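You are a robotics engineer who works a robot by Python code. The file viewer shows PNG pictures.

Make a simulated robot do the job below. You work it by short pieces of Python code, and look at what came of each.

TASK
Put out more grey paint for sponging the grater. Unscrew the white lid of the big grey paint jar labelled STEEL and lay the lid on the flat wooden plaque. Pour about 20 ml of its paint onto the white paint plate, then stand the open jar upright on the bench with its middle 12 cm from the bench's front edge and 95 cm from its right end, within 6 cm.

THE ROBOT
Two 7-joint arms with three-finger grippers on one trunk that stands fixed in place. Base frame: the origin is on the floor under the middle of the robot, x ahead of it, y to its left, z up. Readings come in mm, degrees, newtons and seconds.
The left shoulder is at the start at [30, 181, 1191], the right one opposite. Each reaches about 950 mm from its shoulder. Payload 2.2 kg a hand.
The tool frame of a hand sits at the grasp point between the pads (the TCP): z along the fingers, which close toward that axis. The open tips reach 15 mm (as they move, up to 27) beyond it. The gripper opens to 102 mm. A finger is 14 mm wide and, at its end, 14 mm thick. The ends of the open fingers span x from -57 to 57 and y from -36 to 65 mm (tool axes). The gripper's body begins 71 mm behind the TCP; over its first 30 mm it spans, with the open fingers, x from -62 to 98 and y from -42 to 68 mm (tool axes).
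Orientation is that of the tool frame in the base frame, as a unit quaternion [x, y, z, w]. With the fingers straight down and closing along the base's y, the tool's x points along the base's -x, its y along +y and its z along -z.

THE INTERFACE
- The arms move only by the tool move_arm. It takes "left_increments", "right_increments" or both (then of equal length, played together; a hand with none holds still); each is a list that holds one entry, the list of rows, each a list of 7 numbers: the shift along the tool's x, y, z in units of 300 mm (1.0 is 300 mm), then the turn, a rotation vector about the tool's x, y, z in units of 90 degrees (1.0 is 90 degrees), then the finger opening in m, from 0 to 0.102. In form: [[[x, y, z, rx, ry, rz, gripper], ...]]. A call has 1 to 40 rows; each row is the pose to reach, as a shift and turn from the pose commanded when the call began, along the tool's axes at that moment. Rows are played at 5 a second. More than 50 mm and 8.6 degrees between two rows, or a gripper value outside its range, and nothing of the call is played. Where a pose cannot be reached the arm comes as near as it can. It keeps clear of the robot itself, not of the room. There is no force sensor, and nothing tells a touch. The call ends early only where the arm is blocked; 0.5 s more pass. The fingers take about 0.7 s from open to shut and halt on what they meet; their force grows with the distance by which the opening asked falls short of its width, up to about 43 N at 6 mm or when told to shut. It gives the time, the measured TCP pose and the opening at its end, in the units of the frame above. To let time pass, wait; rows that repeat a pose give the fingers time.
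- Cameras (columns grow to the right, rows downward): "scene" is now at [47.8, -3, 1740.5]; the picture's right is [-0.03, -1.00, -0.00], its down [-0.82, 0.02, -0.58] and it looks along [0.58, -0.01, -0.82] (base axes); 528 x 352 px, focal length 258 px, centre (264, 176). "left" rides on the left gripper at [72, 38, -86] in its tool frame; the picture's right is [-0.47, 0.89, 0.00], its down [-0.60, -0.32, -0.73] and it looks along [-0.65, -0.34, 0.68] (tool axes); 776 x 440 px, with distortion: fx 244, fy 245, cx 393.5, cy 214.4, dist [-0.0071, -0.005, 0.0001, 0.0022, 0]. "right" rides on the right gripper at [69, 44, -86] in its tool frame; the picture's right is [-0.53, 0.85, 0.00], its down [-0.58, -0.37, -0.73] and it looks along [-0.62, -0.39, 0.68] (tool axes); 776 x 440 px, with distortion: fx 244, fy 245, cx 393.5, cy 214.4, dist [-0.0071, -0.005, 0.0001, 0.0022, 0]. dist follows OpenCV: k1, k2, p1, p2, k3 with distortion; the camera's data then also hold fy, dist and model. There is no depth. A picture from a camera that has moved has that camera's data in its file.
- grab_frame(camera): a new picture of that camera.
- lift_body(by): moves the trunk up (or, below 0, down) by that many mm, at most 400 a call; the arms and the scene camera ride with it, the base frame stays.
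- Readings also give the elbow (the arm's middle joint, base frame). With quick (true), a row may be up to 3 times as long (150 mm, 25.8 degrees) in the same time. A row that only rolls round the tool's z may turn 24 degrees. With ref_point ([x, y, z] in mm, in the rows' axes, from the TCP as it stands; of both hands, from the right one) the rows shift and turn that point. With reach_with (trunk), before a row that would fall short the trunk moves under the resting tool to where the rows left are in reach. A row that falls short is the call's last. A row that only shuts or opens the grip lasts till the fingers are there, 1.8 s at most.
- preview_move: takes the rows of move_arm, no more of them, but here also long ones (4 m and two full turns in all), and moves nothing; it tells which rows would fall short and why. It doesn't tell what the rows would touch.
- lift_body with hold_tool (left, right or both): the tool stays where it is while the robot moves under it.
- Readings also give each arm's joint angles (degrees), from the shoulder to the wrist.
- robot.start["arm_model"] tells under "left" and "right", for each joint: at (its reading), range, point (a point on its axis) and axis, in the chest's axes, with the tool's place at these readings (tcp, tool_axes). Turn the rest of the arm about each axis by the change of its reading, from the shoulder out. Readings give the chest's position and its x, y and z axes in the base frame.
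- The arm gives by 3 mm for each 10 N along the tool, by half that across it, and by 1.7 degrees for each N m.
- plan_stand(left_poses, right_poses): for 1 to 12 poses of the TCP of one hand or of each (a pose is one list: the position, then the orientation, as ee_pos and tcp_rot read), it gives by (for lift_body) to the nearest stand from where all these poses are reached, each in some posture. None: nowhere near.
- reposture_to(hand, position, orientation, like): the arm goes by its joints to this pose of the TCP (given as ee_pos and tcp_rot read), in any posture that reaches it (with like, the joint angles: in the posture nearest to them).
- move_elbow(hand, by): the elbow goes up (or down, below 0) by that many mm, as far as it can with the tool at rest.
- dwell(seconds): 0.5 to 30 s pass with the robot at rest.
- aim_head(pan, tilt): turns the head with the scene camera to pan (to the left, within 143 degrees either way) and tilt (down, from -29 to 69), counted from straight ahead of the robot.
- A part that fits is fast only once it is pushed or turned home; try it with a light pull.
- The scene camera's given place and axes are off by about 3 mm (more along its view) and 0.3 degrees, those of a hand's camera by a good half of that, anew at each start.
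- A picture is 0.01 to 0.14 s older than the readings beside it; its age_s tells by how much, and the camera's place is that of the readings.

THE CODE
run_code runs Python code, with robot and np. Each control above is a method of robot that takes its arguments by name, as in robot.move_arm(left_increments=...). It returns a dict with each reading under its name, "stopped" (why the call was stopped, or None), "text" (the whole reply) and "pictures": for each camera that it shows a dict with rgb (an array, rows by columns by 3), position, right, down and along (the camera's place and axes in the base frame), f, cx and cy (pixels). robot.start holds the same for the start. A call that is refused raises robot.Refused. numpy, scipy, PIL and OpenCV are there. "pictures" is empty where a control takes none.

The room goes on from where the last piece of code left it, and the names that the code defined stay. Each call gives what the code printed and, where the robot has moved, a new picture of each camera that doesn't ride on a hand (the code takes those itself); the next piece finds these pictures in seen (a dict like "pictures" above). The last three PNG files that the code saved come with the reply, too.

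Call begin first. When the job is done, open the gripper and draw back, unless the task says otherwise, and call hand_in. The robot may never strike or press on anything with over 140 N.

Request:
begin()

```text
The code runs in /workdir/runs/start0.
t: 0.0
left_ee_pos: [653.6, 117.4, 1183.1]
left_tcp_rot: [0.0, 1.0, 0.0, -0.001]
left_grip_width: 99.8
left_joint angles: [-12.3, 46.1, -3.5, 62.6, -19.9, 79.8, 16.7]
left_elbow: [313.7, 207.1, 1440.9]
right_ee_pos: [398.7, -292.8, 1147.7]
right_tcp_rot: [0.0, 1.0, 0.0, 0.0]
right_grip_width: 99.7
right_joint angles: [6.1, 0.4, 5.1, 117.3, -23.9, 57.2, 7.0]
right_elbow: [88.3, -312.4, 1537.1]
trunk travel left (down, up): [-275.0, 265.0]
chest position: [4.3, -0.5, 1189.2]
chest axes: [[1.0, -0.0002, -0.0031], [0.0002, 1.0, 0.0006], [0.0031, -0.0006, 1.0]]
head pan, tilt: [-1.5, 54.6]
at 0 s; pictures: scene
```

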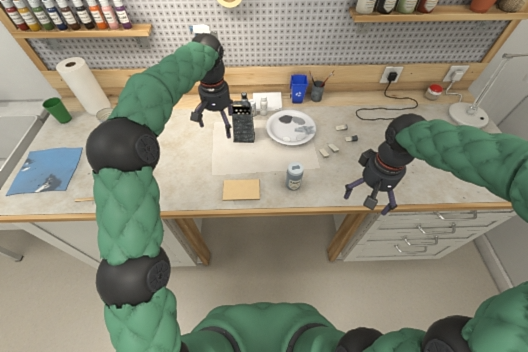

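```python
from PIL import Image
import json
print({k:v for k,v in robot.start.items() if k not in('pictures','text')})
def save(p,name,s=1,box=None):
    im=Image.fromarray(p['rgb'] if isinstance(p,dict) else p)
    if box: im=im.crop(box)
    im=im.resize((int(im.width*s),int(im.height*s)),Image.LANCZOS); im.save(name)
sc=robot.start['pictures']['scene']
print({k:v for k,v in sc.items() if k!='rgb'})
save(sc,'s.png',3)
for c in('left','right'):
    r=robot.grab_frame(camera=c); p=r['pictures'][c]; print({k:v for k,v in p.items() if k!='rgb'}); save(p,c+'.png',1.6)
```

```text
{'stopped': None, 't': 0.0, 'left_ee_pos': [653.6, 117.4, 1183.1], 'left_tcp_rot': [0.0, 1.0, 0.0, -0.001], 'left_grip_width': 99.8, 'left_joint angles': [-12.3, 46.1, -3.5, 62.6, -19.9, 79.8, 16.7], 'left_elbow': [313.7, 207.1, 1440.9], 'right_ee_pos': [398.7, -292.8, 1147.7], 'right_tcp_rot': [0.0, 1.0, 0.0, 0.0], 'right_grip_width': 99.7, 'right_joint angles': [6.1, 0.4, 5.1, 117.3, -23.9, 57.2, 7.0], 'right_elbow': [88.3, -312.4, 1537.1], 'trunk travel left (down, up)': [-275.0, 265.0], 'chest position': [4.3, -0.5, 1189.2], 'chest axes': [[1.0, -0.0002, -0.0031], [0.0002, 1.0, 0.0006], [0.0031, -0.0006, 1.0]], 'head pan, tilt': [-1.5, 54.6], 'arm_model': {'left': {'at': [-12.3, 46.09, -3.5, 62.61, -19.93, 79.77, 16.7], 'range': [[-129.0, 129.0], [-84.0, 118.0], [-26.0, 95.0], [2.0, 147.0], [-164.0, 164.0], [-115.0, 115.0], [-172.0, 172.0]], 'point': [[26.8, 124.5, -156.0], [26.3, 182.0, 1.3], [157.7, 199.6, 133.5], [308.4, 207.2, 250.6], [422.4, 186.5, 266.7], [644.1, 120.0, 226.2], [644.5, 119.9, 156.2]], 'axis': [[-0.0029, 0.3435, 0.9392], [0.2141, 0.9176, -0.335], [0.2141, 0.9176, -0.335], [0.2141, 0.9176, -0.335], [-0.9435, 0.2831, 0.1726], [0.2876, 0.9578, 0.0009], [-0.0051, 0.0006, 1.0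]], 'slides': [False, False, False, False, False, False, False], 'tcp': [645.3, 119.8, -2.3], 'tool_axes': [[-1.0, 0.0002, -0.0051], [0.0002, 1.0, -0.0006], [0.0051, -0.0006, -1.0]]}, 'right': {'at': [6.07, 0.4, 5.1, 117.33, -23.91, 57.22, 7.0], 'range': [[-129.0, 129.0], [-84.0, 118.0], [-26.0, 95.0], [2.0, 147.0], [-164.0, 164.0], [-115.0, 115.0], [-172.0, 172.0]], 'point': [[26.8, -123.2, -155.8], [26.3, -180.5, 1.5], [27.1, -244.7, 177.4], [82.0, -312.8, 347.2], [195.0, -314.5, 317.1], [391.8, -290.5, 190.9], [392.1, -290.5, 120.9]], 'axis': [[0.0029, 0.3423, -0.9396], [0.1046, 0.9343, 0.3407], [0.1046, 0.9343, 0.3407], [0.1046, 0.9343, 0.3407], [0.8373, 0.1021, -0.5371], [-0.1218, 0.9926, -0.0012], [0.0052, -0.0006, -1.0]], 'slides': [False, False, False, False, False, False, False], 'tcp': [393.0, -290.6, -37.6], 'tool_axes': [[-1.0, 0.0001, -0.0052], [0.0002, 1.0, -0.0006], [0.0052, -0.0006, -1.0]]}}}
{'position': array([  47.8,   -3. , 1740.5]), 'right': array([-2.640e-02, -9.997e-01, -6.000e-04]), 'down': array([-0.8168,  0.0219, -0.5765]), 'along': array([ 0.5763, -0.0148, -0.8171]), 'f': 257.8, 'cx': 264.0, 'cy': 176.0, 'age_s': 0.1}
{'position': array([ 580.8,  155.5, 1267.6]), 'right': array([4.653e-01, 8.852e-01, 6.000e-04]), 'down': array([ 0.6048, -0.3184,  0.73  ]), 'along': array([ 0.6464, -0.3393, -0.6834]), 'f': 244.0, 'cx': 393.5, 'cy': 214.4, 'fy': 245.0, 'dist': array([-0.0071, -0.005 ,  0.0001,  0.0022,  0.    ]), 'model': 'radial', 'age_s': 0.119}
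{'position': array([ 330.8, -248.4, 1233.5]), 'right': array([0.5355, 0.8445, 0.002 ]), 'down': array([ 0.5753, -0.3665,  0.7312]), 'along': array([ 0.6183, -0.3904, -0.6822]), 'f': 244.0, 'cx': 393.5, 'cy': 214.4, 'fy': 245.0, 'dist': array([-0.0071, -0.005 ,  0.0001,  0.0022,  0.    ]), 'model': 'radial', 'age_s': 0.103}
at 0 s; pictures: s.png, left.png, right.png
```

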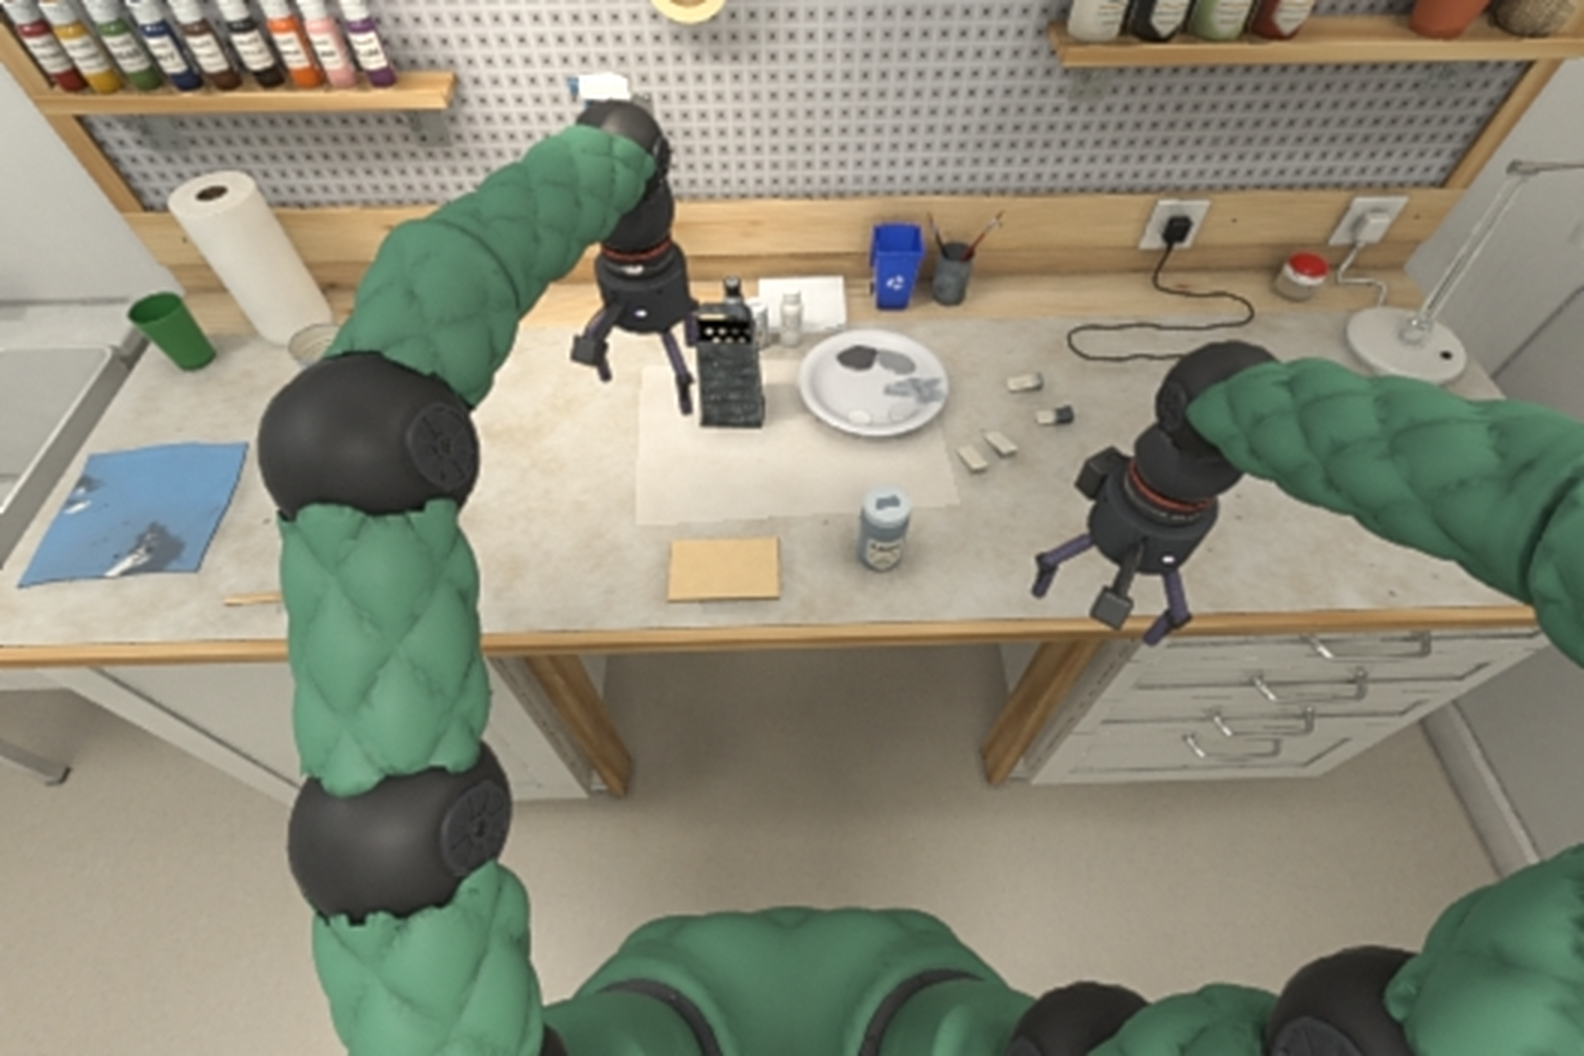

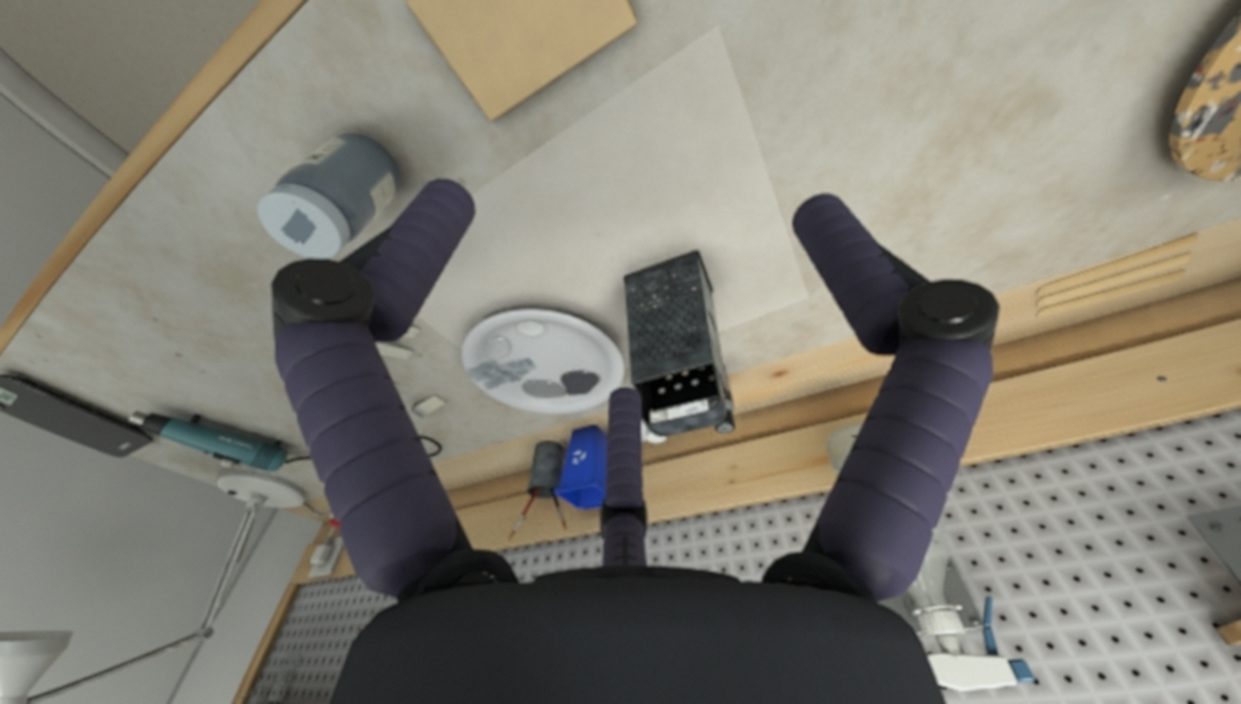

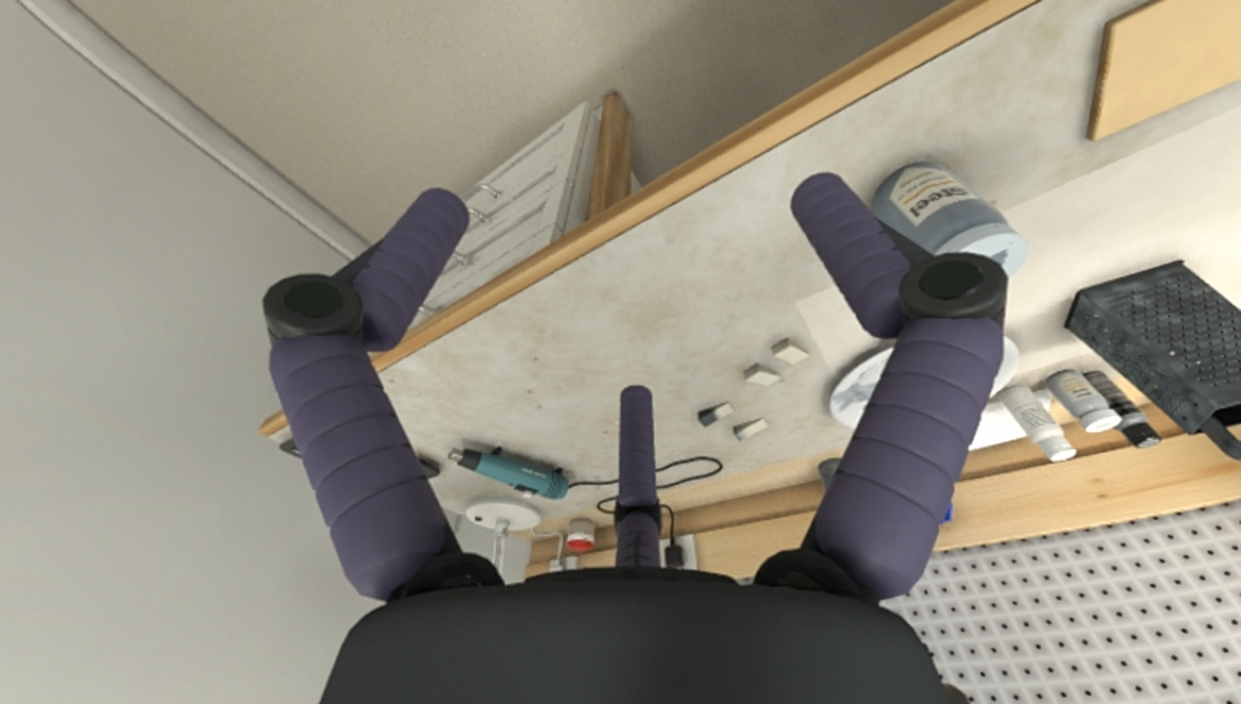

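```python
import cv2
from scipy.spatial.transform import Rotation as Rot, Slerp
np.set_printoptions(precision=2,suppress=True,linewidth=150)
def ray(p,u,v):
    fx=p['f']; fy=p.get('fy',fx)
    if 'dist' in p and p['dist'] is not None:
        K=np.array([[fx,0,p['cx']],[0,fy,p['cy']],[0,0,1.]])
        x,y=cv2.undistortPoints(np.array([[[u,v]]],float),K,np.array(p['dist'],float))[0,0]
    else: x=(u-p['cx'])/fx; y=(v-p['cy'])/fy
    d=x*np.array(p['right'])+y*np.array(p['down'])+np.array(p['along'])
    return np.array(p['position'],float),d/np.linalg.norm(d)
def onz(p,u,v,z):
    o,d=ray(p,u,v); return o+d*(z-o[2])/d[2]
def proj(p,X):
    X=np.atleast_2d(np.array(X,float))-np.array(p['position'])
    c=np.stack([X@p['right'],X@p['down'],X@p['along']],1)
    fx=p['f']; fy=p.get('fy',fx)
    K=np.array([[fx,0,p['cx']],[0,fy,p['cy']],[0,0,1.]])
    dist=np.array(p['dist'],float) if 'dist' in p else np.zeros(5)
    return cv2.projectPoints(c,np.zeros(3),np.zeros(3),K,dist)[0][:,0]
def tri(*obs):
    A=np.zeros((3,3));b=np.zeros(3);rs=[]
    for p,u,v in obs:
        o,d=ray(p,u,v);M=np.eye(3)-np.outer(d,d);A+=M;b+=M@o;rs.append((o,M))
    X=np.linalg.solve(A,b)
    return X,[round(float(np.linalg.norm(M@(X-o))),1) for o,M in rs]
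def grab(c): return robot.grab_frame(camera=c)['pictures'][c]
from PIL import ImageDraw
def zoom(p,name,box,s=4,step=20,pts=None,lines=None):
    im=Image.fromarray(p['rgb']).crop(box); im=im.resize((int(im.width*s),int(im.height*s)),Image.BICUBIC)
    d=ImageDraw.Draw(im)
    f=lambda u,v:((u+.5-box[0])*s,(v+.5-box[1])*s)
    if step:
        for u in range((box[0]//step+1)*step,box[2],step):
            x=f(u,0)[0]; d.line([(x,0),(x,8)],fill=(255,0,0)); d.text((x+2,8),str(u),fill=(255,0,0))
        for v in range((box[1]//step+1)*step,box[3],step):
            y=f(0,v)[1]; d.line([(0,y),(8,y)],fill=(255,0,0)); d.text((10,y-5),str(v),fill=(255,0,0))
    if pts is not None:
        for u,v in pts:
            x,y=f(u,v); d.ellipse([x-1.5,y-1.5,x+1.5,y+1.5],fill=(255,0,0))
    if lines is not None:
        for L in lines: d.line([f(u,v) for u,v in L],fill=(255,0,255))
    im.save(name)
L0=grab('left');R0=grab('right');S0=grab('scene')
zoom(S0,'a.png',(200,90,350,220),8,10)
zoom(L0,'b.png',(140,0,470,280),4)
zoom(R0,'c.png',(480,0,776,300),4)
```

```text
at 0 s; pictures: a.png, b.png, c.png
```

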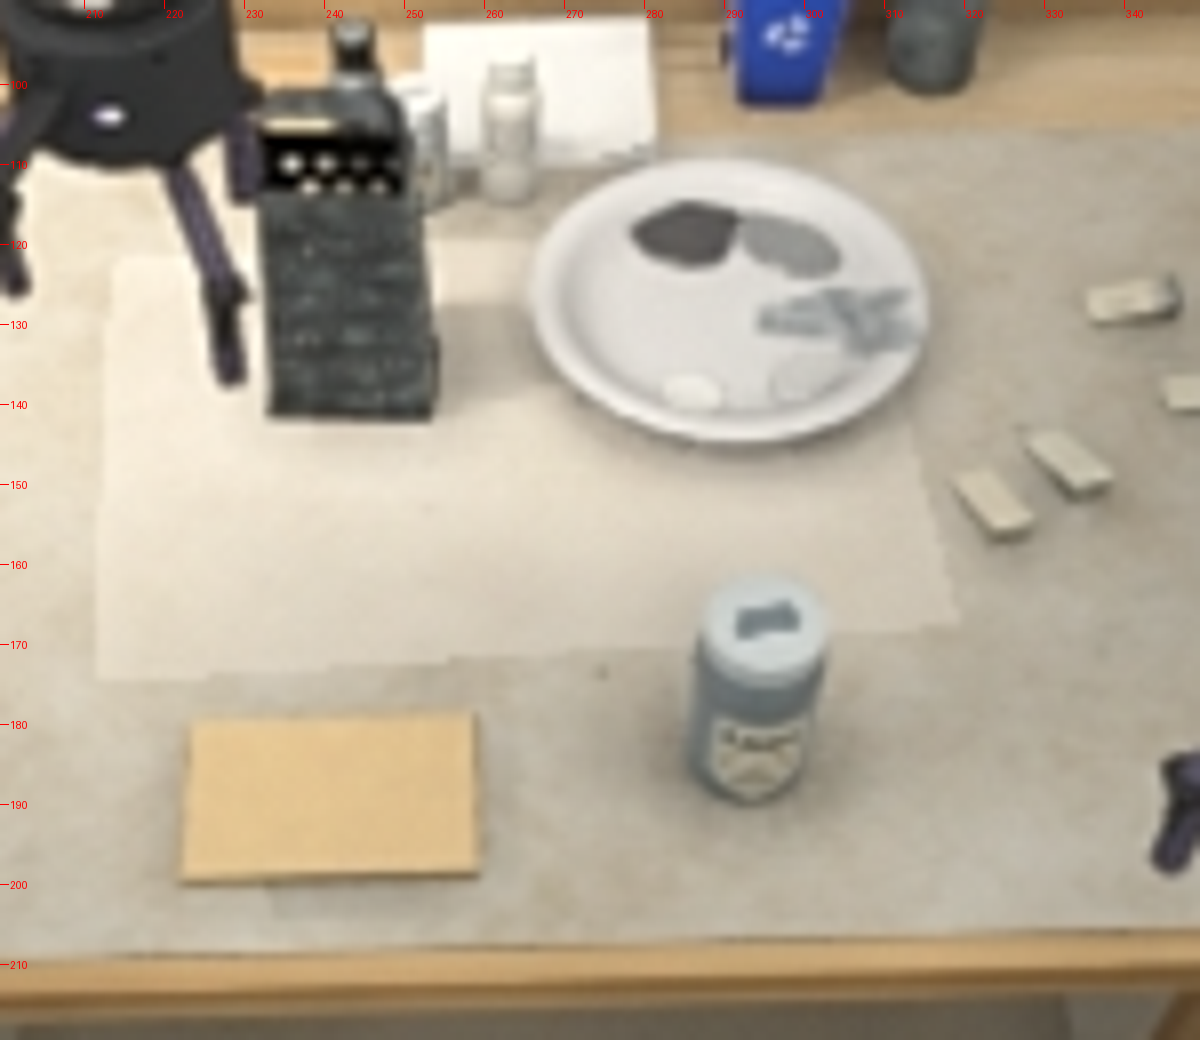

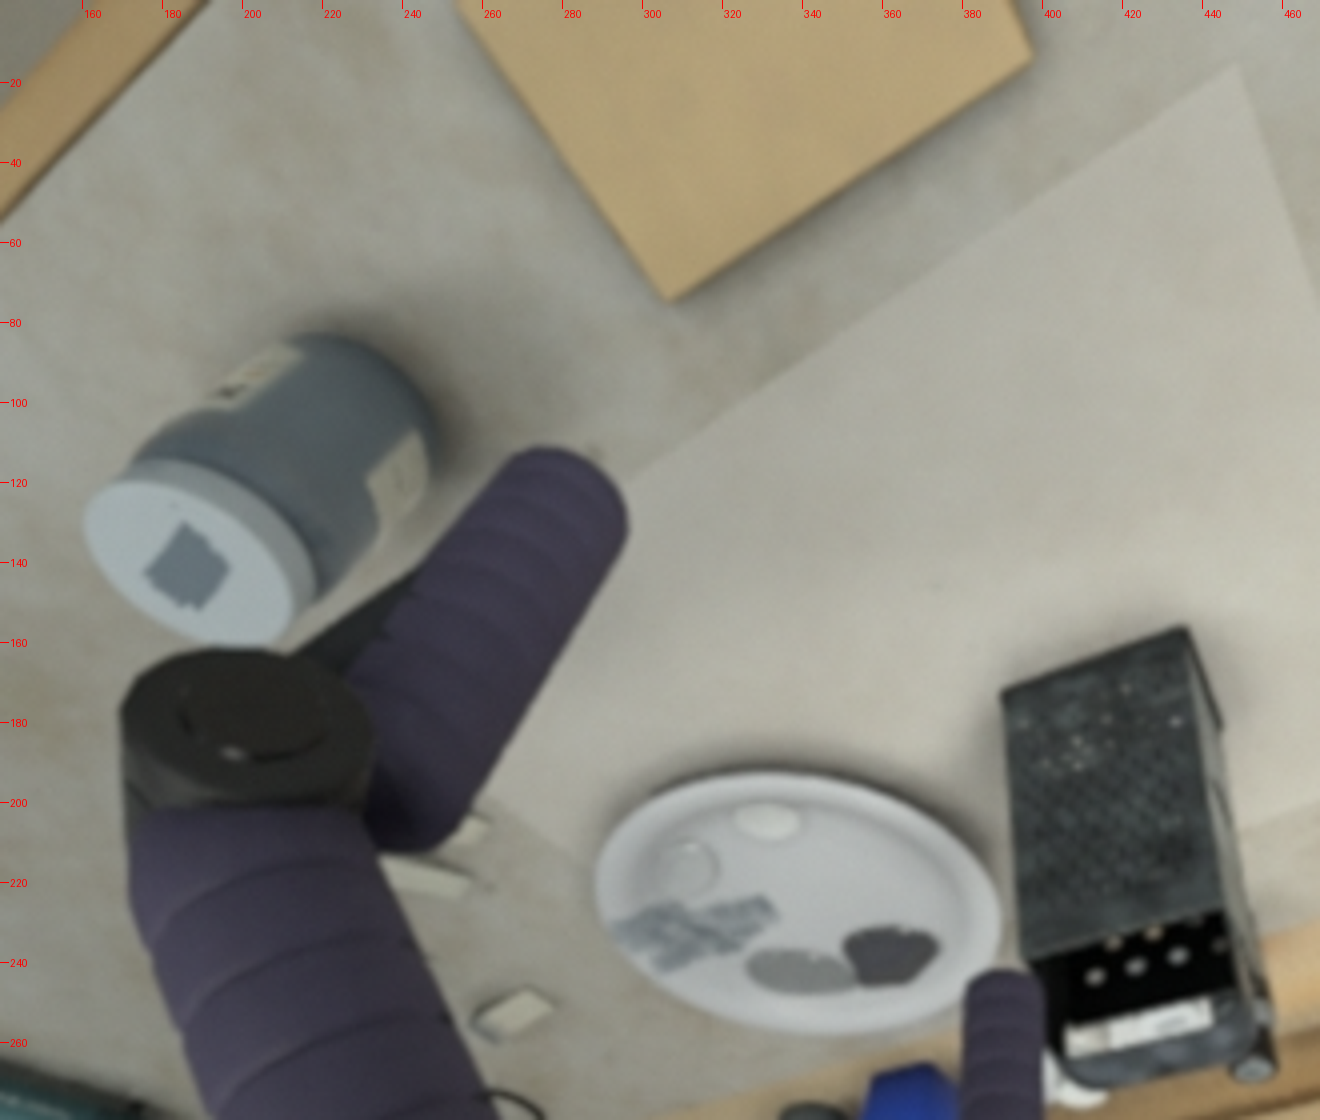

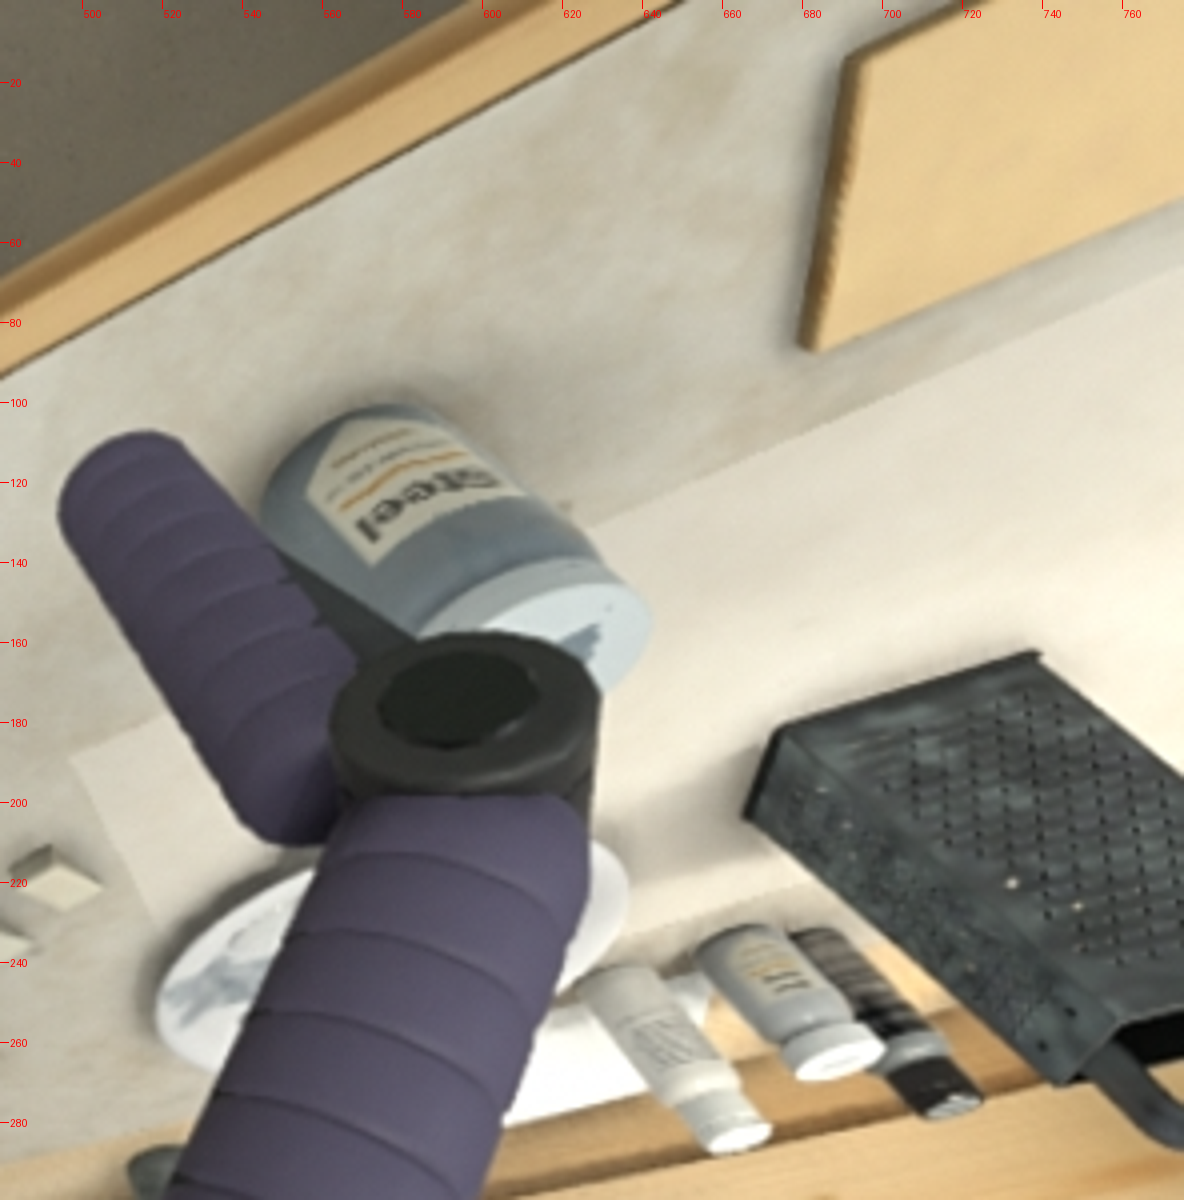

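```python
def zp(box,s,x,y): return (box[0]+x/s-.5, box[1]+y/s-.5)
a=lambda x,y:(S0,)+zp((200,90),8,x,y)
b=lambda x,y:(L0,)+zp((140,0),4,x,y)
c=lambda x,y:(R0,)+zp((480,0),4,x,y)
print('plaque far right',tri(a(475,713),b(670,301),c(818,352)))
print('plaque far left',tri(a(191,718),b(1033,60)))
print('plaque near right',tri(a(479,873),c(862,58)))
print('paper near left',tri(a(96,682),b(1238,64)))
print('paper near right',tri(a(960,625),c(70,762)))
print('spot',tri(a(602,672),b(594,449),c(567,507)))
print('lid ctr',tri(a(767,620),b(187,566)))
print('lid dot',tri(b(174,505),c(608,607)))
print('grater near right',tri(a(432,418),b(1002,692),c(778,730)))
print('grater near left',tri(a(268,418),b(1186,627),c(1038,652)))
print('dark blob',tri(a(686,235),b(890,955)))
print('white blob',tri(a(692,392),b(768,821)))
```

```text
plaque far right (array([622.99,   2.42, 909.71]), [1.0, 1.2, 0.6])
plaque far left (array([623.92, 139.56, 908.79]), [1.9, 1.9])
plaque near right (array([533.12,   1.81, 908.37]), [0.8, 0.8])
paper near left (array([655.42, 191.85, 896.03]), [0.9, 0.9])
paper near right (array([ 676.04, -246.11,  901.85]), [1.0, 1.0])
spot (array([649.88, -61.47, 903.01]), [0.3, 0.5, 0.3])
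lid ctr (array([ 598.  , -128.56, 1011.78]), [0.2, 0.2])
lid dot (array([ 584.76, -112.51, 1011.73]), [0.5, 0.5])
grater near right (array([821.47,  22.32, 905.24]), [0.6, 0.4, 0.5])
grater near left (array([825.36, 110.72, 906.6 ]), [2.8, 1.8, 0.9])
dark blob (array([ 954.89, -125.59,  912.44]), [0.1, 0.1])
white blob (array([ 832.01, -120.02,  911.47]), [0.7, 0.7])
at 0 s; pictures: none, as the robot has not moved
```

```python
def circ(c,r,n=(0,0,1),N=72):
    n=np.array(n,float);n/=np.linalg.norm(n)
    u=np.cross(n,[0,1,0.01]);u/=np.linalg.norm(u);v=np.cross(n,u)
    t=np.linspace(0,2*np.pi,N+1)
    return np.array(c,float)+r*(np.outer(np.cos(t),u)+np.outer(np.sin(t),v))
J=np.array([598,-128.5])
def jarlines(p,J,prof): return [proj(p,circ([J[0],J[1],z],r)) for z,r in prof]
prof=[(1011.7,30),(997,30),(985,33),(903,33)]
zoom(L0,'b.png',(140,60,280,180),8,lines=jarlines(L0,J,prof))
zoom(R0,'c.png',(520,80,660,200),8,lines=jarlines(R0,J,prof))
r=robot.aim_head(pan=-45,tilt=45); print(r['text']); S1=r['pictures']['scene']
zoom(S1,'a.png',(0,0,528,352),3)
```

```text
t: 1.5
left_ee_pos: [653.5, 117.2, 1182.9]
left_tcp_rot: [0.0, 1.0, 0.0, -0.001]
left_grip_width: 99.8
left_joint angles: [-12.3, 46.1, -3.5, 62.6, -19.9, 79.8, 16.7]
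left_elbow: [313.7, 207.1, 1440.9]
right_ee_pos: [399.0, -292.5, 1148.0]
right_tcp_rot: [0.0, 1.0, 0.001, 0.0]
right_grip_width: 99.7
right_joint angles: [6.0, 0.4, 5.1, 117.3, -23.8, 57.3, 7.0]
right_elbow: [88.3, -312.4, 1537.1]
trunk travel left (down, up): [-275.0, 265.0]
chest position: [4.4, -0.5, 1189.2]
chest axes: [[1.0, 0.0, -0.0031], [0.0, 1.0, 0.0007], [0.0031, -0.0007, 1.0]]
head pan, tilt: [-44.9, 45.1]
Traceback (most recent call last):
  File "code4", line 12, in <module>
    r=robot.aim_head(pan=-45,tilt=45); print(r['text']); S1=r['pictures']['scene']
                                                            ~~~~~~~~~~~~~^^^^^^^^^
KeyError: 'scene'
at 2 s; pictures: scene, b.png, c.png
```

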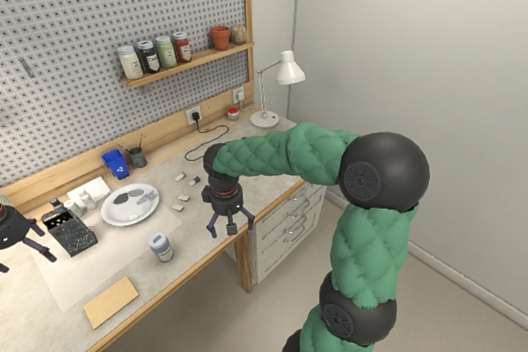

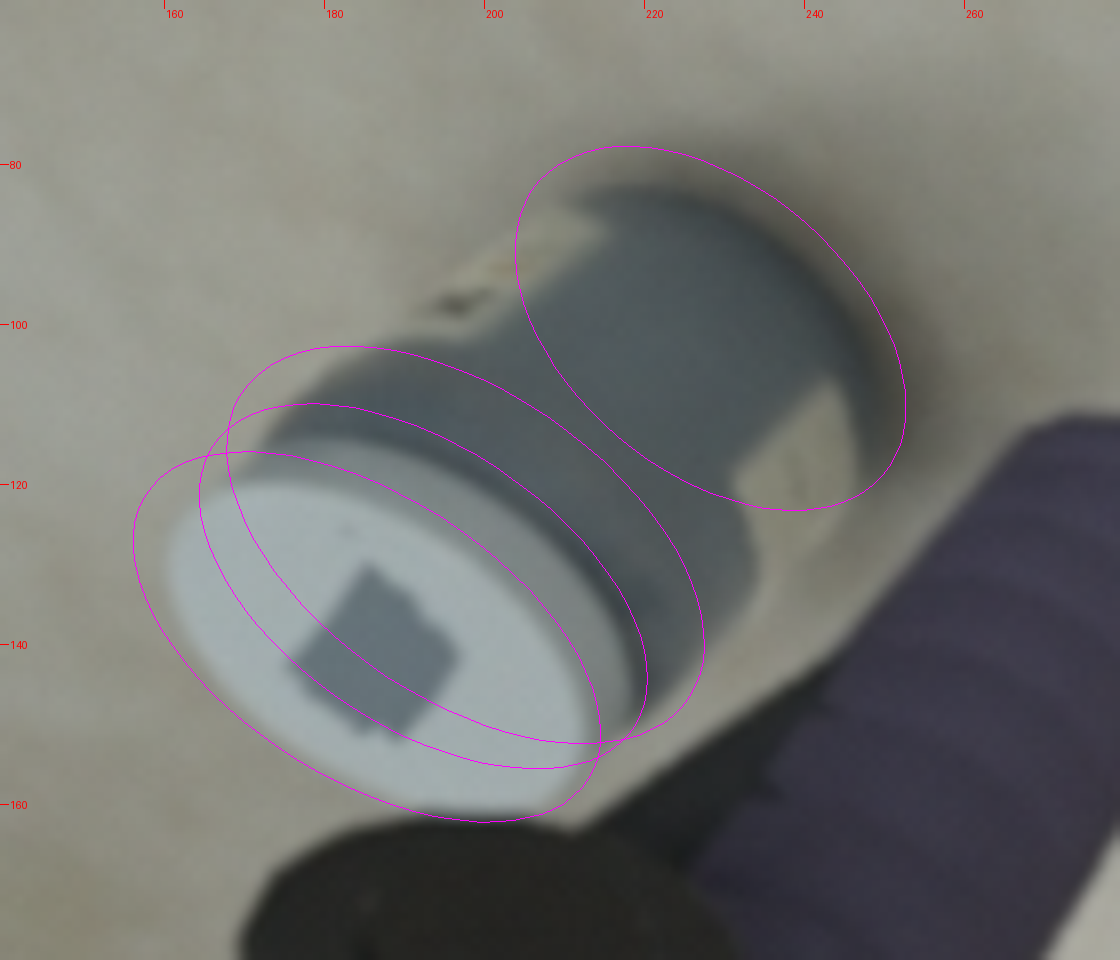

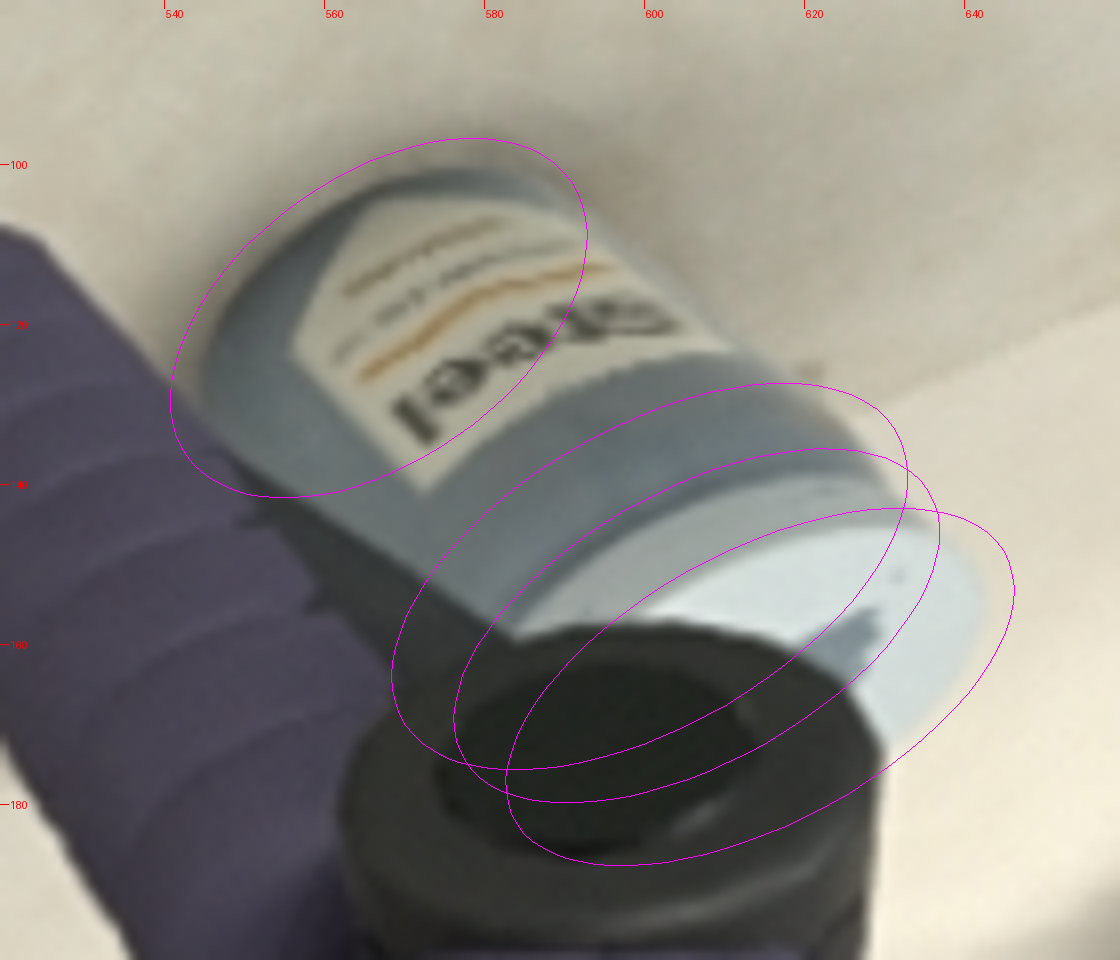

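```python
S1=seen['scene']
zoom(S1,'a.png',(180,60,380,280),5)
zoom(R0,'c.png',(140,200,380,380),5)
zoom(S0,'b.png',(400,60,528,230),6)
```

```text
at 2 s; pictures: a.png, c.png, b.png
```

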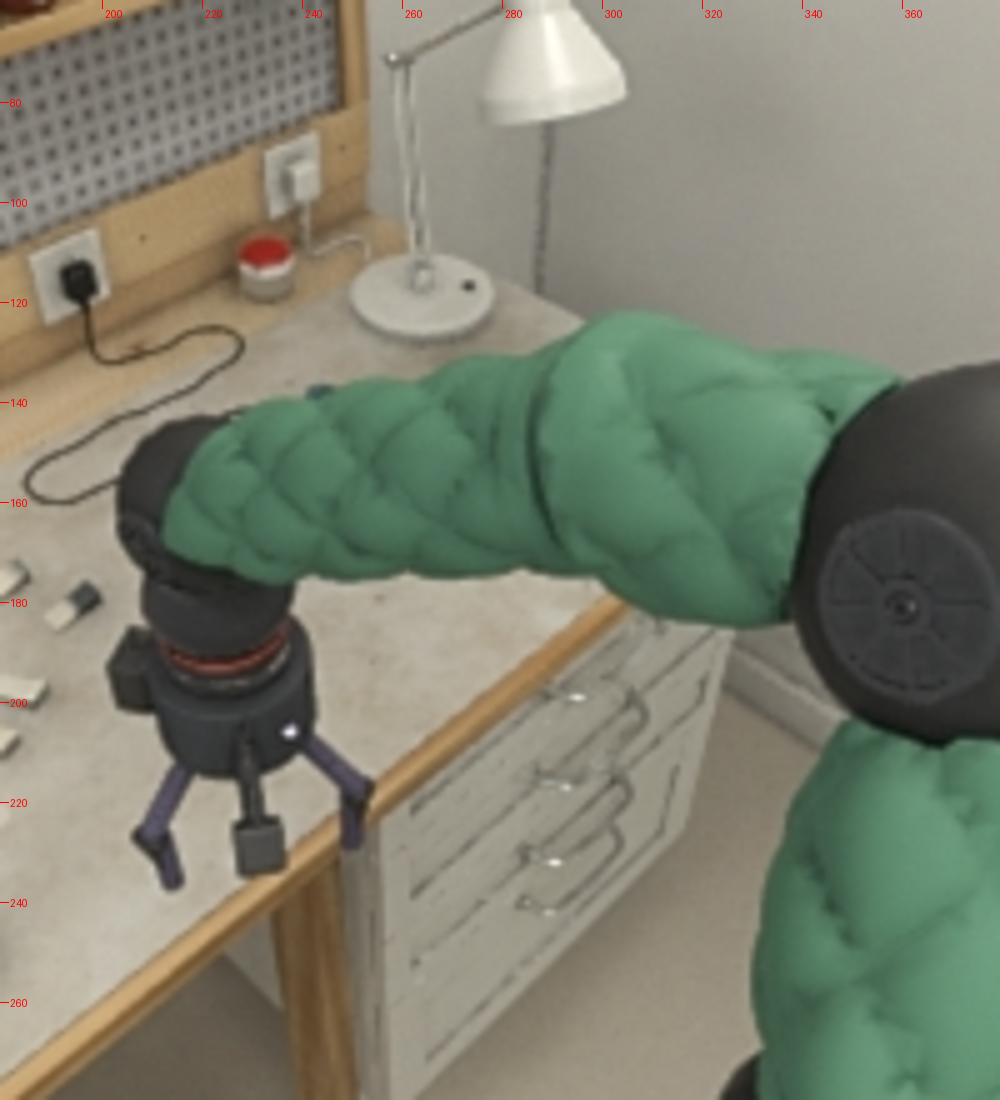

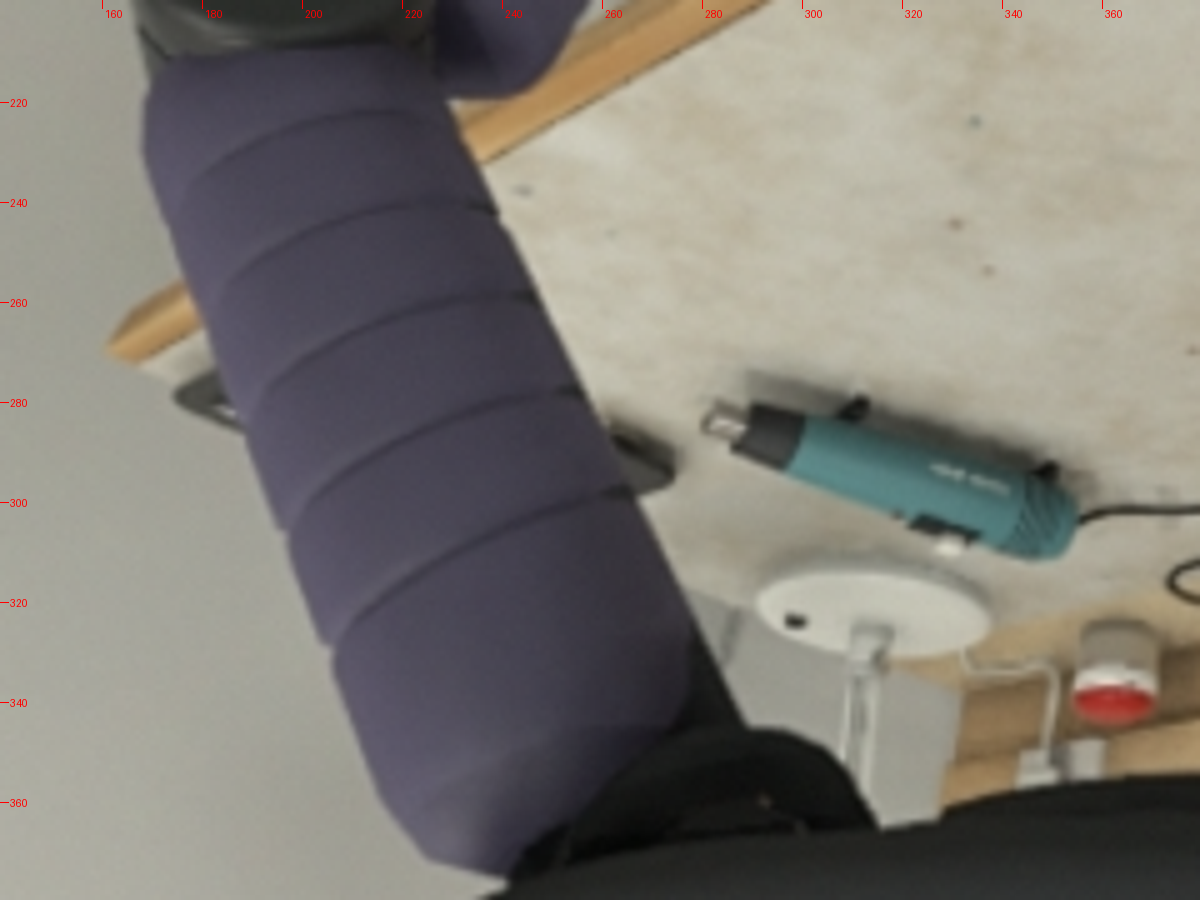

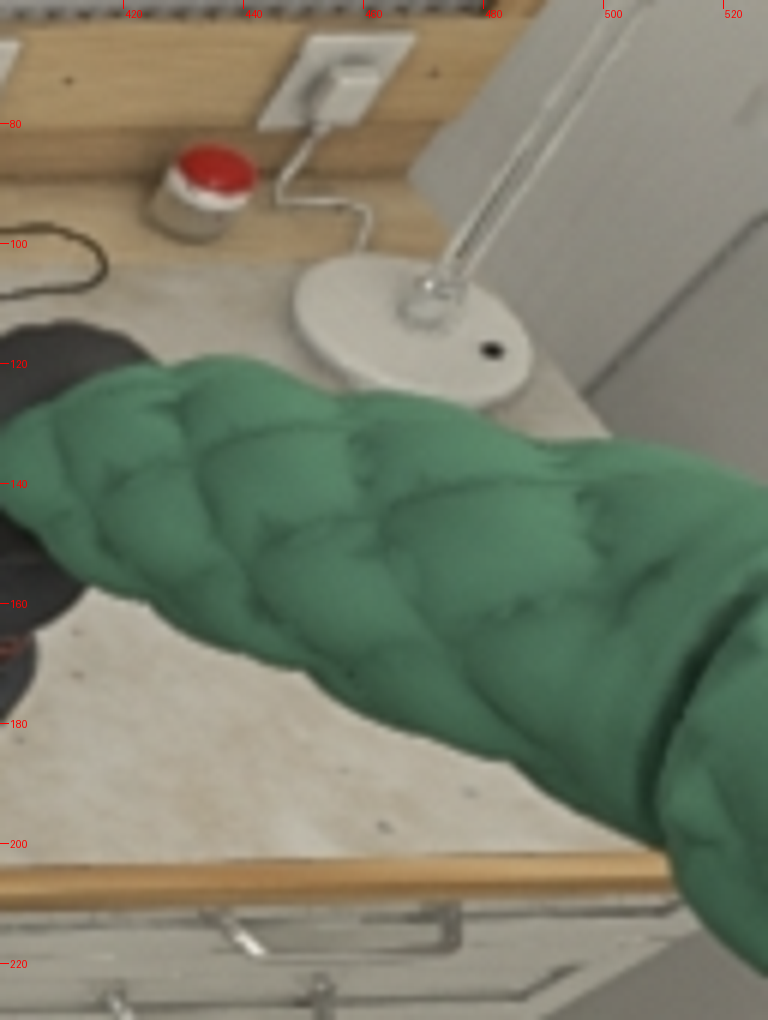

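```python
ZB=901.5
print('right end', onz(S1,*zp((180,60),5,580,320),ZB), onz(S1,*zp((180,60),5,500,280),ZB),onz(S0,*zp((400,60),6,605,430),ZB),onz(S0,*zp((400,60),6,412,185),ZB))
print('corner R0',onz(R0,*zp((140,200),5,106,349),ZB),onz(R0,*zp((140,200),5,135,364),ZB),onz(R0,*zp((140,200),5,720,605),ZB))
print('front edge (mat line)',onz(S0,*zp((200,90),8,10,957),ZB),onz(S0,*zp((200,90),8,1190,932),ZB),onz(R0,*zp((480,0),4,0,378),ZB),onz(R0,*zp((480,0),4,680,2),ZB))
print('front edge outer',onz(S0,*zp((200,90),8,10,995),ZB),onz(S0,*zp((200,90),8,1190,970),ZB),onz(R0,*zp((480,0),4,0,315),ZB),onz(R0,*zp((480,0),4,540,2),ZB), onz(L0,*zp((140,0),4,0,115),ZB))
from scipy.optimize import least_squares
def fitcirc(obs,x0):
    def res(x):
        return [np.linalg.norm(onz(p,u,v,x[2])[:2]-x[:2])-x[3] for p,u,v in obs]
    s=least_squares(res,x0); return s.x,np.abs(s.fun).max()
obs=[a(530,298),a(930,305),a(730,157),a(738,441),a(590,395),a(880,392),a(590,200),a(870,202),
 b(595,885),b(1000,920),b(780,771),b(830,1034),b(650,800),b(930,820),b(660,980),b(950,1003),c(157,1012),c(628,890),c(230,905),c(210,1072),c(595,843)]
print('plate',fitcirc(obs,[890,-140,920,110]))
bb=lambda x,y:(L0,)+zp((140,60),8,x,y)
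cc=lambda x,y:(R0,)+zp((520,80),8,x,y)
obs=[bb(166,570),bb(270,482),bb(400,515),bb(520,610),bb(588,735),bb(560,800),bb(260,725),bb(380,800),bb(190,510),
 cc(700,570),cc(870,526),cc(985,610),cc(950,690),cc(890,750),cc(650,605),a(706,620),a(828,620),a(767,576),a(767,668)]
print('lid',fitcirc(obs,[598,-128,1011,27]))
```

```text
right end [  806.19 -1091.97   901.5 ] [  930.11 -1088.82   901.5 ] [  859.61 -1096.57   901.5 ] [ 1155.93 -1093.69   901.5 ]
corner R0 [  477.49 -1078.82   901.5 ] [  493.44 -1082.64   901.5 ] [  900.24 -1098.17   901.5 ]
front edge (mat line) [497.72 216.66 901.5 ] [ 496.17 -324.56  901.5 ] [ 497.74 -220.49  901.5 ] [498.38 -38.03 901.5 ]
front edge outer [478.42 214.45 901.5 ] [ 476.74 -320.37  901.5 ] [ 479.12 -214.43  901.5 ] [479.43 -70.27 901.5 ] [ 484.1  -148.88  901.5 ]
plate (array([ 901.52, -147.72,  917.48,  112.47]), np.float64(4.701469414824317))
lid (array([ 598.81, -129.45, 1011.18,   27.46]), np.float64(3.114885760350621))
at 2 s; pictures: none, as the robot has not moved
```

```python
cmd={}
last={}
def upd(r):
    for k,v in r.items():
        if k not in('pictures','text'): last[k]=v
    return r
upd(robot.start)
def pose(h): return np.array(last[h+'_ee_pos'],float),Rot.from_quat(last[h+'_tcp_rot'])
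def st():
    for h in('left','right'):
        print(h,last[h+'_ee_pos'],last[h+'_tcp_rot'],'w',last[h+'_grip_width'],'q',last[h+'_joint angles'],'elb',last[h+'_elbow'])
    print('t',last['t'],'chest',last['chest position'],'stopped',last.get('stopped'))
G={'left':0.1,'right':0.1}
FP={}
for w in (0.102,0.07,0.04):
    r=upd(robot.move_arm(right_increments=[[[0,0,0,0,0,0,w]]*3]))
    FP[w]=(grab('right'),pose('right'),last['right_grip_width'])
    print(w,last['right_grip_width'],list(r['pictures']))
G['right']=0.04
for i,w in enumerate(FP): zoom(FP[w][0],'f%d.png'%i,(140,60,660,400),2.5)
```

```text
0.102 99.7 []
0.07 67.5 []
0.04 37.8 []
at 6 s; pictures: scene, f0.png, f1.png, f2.png
```

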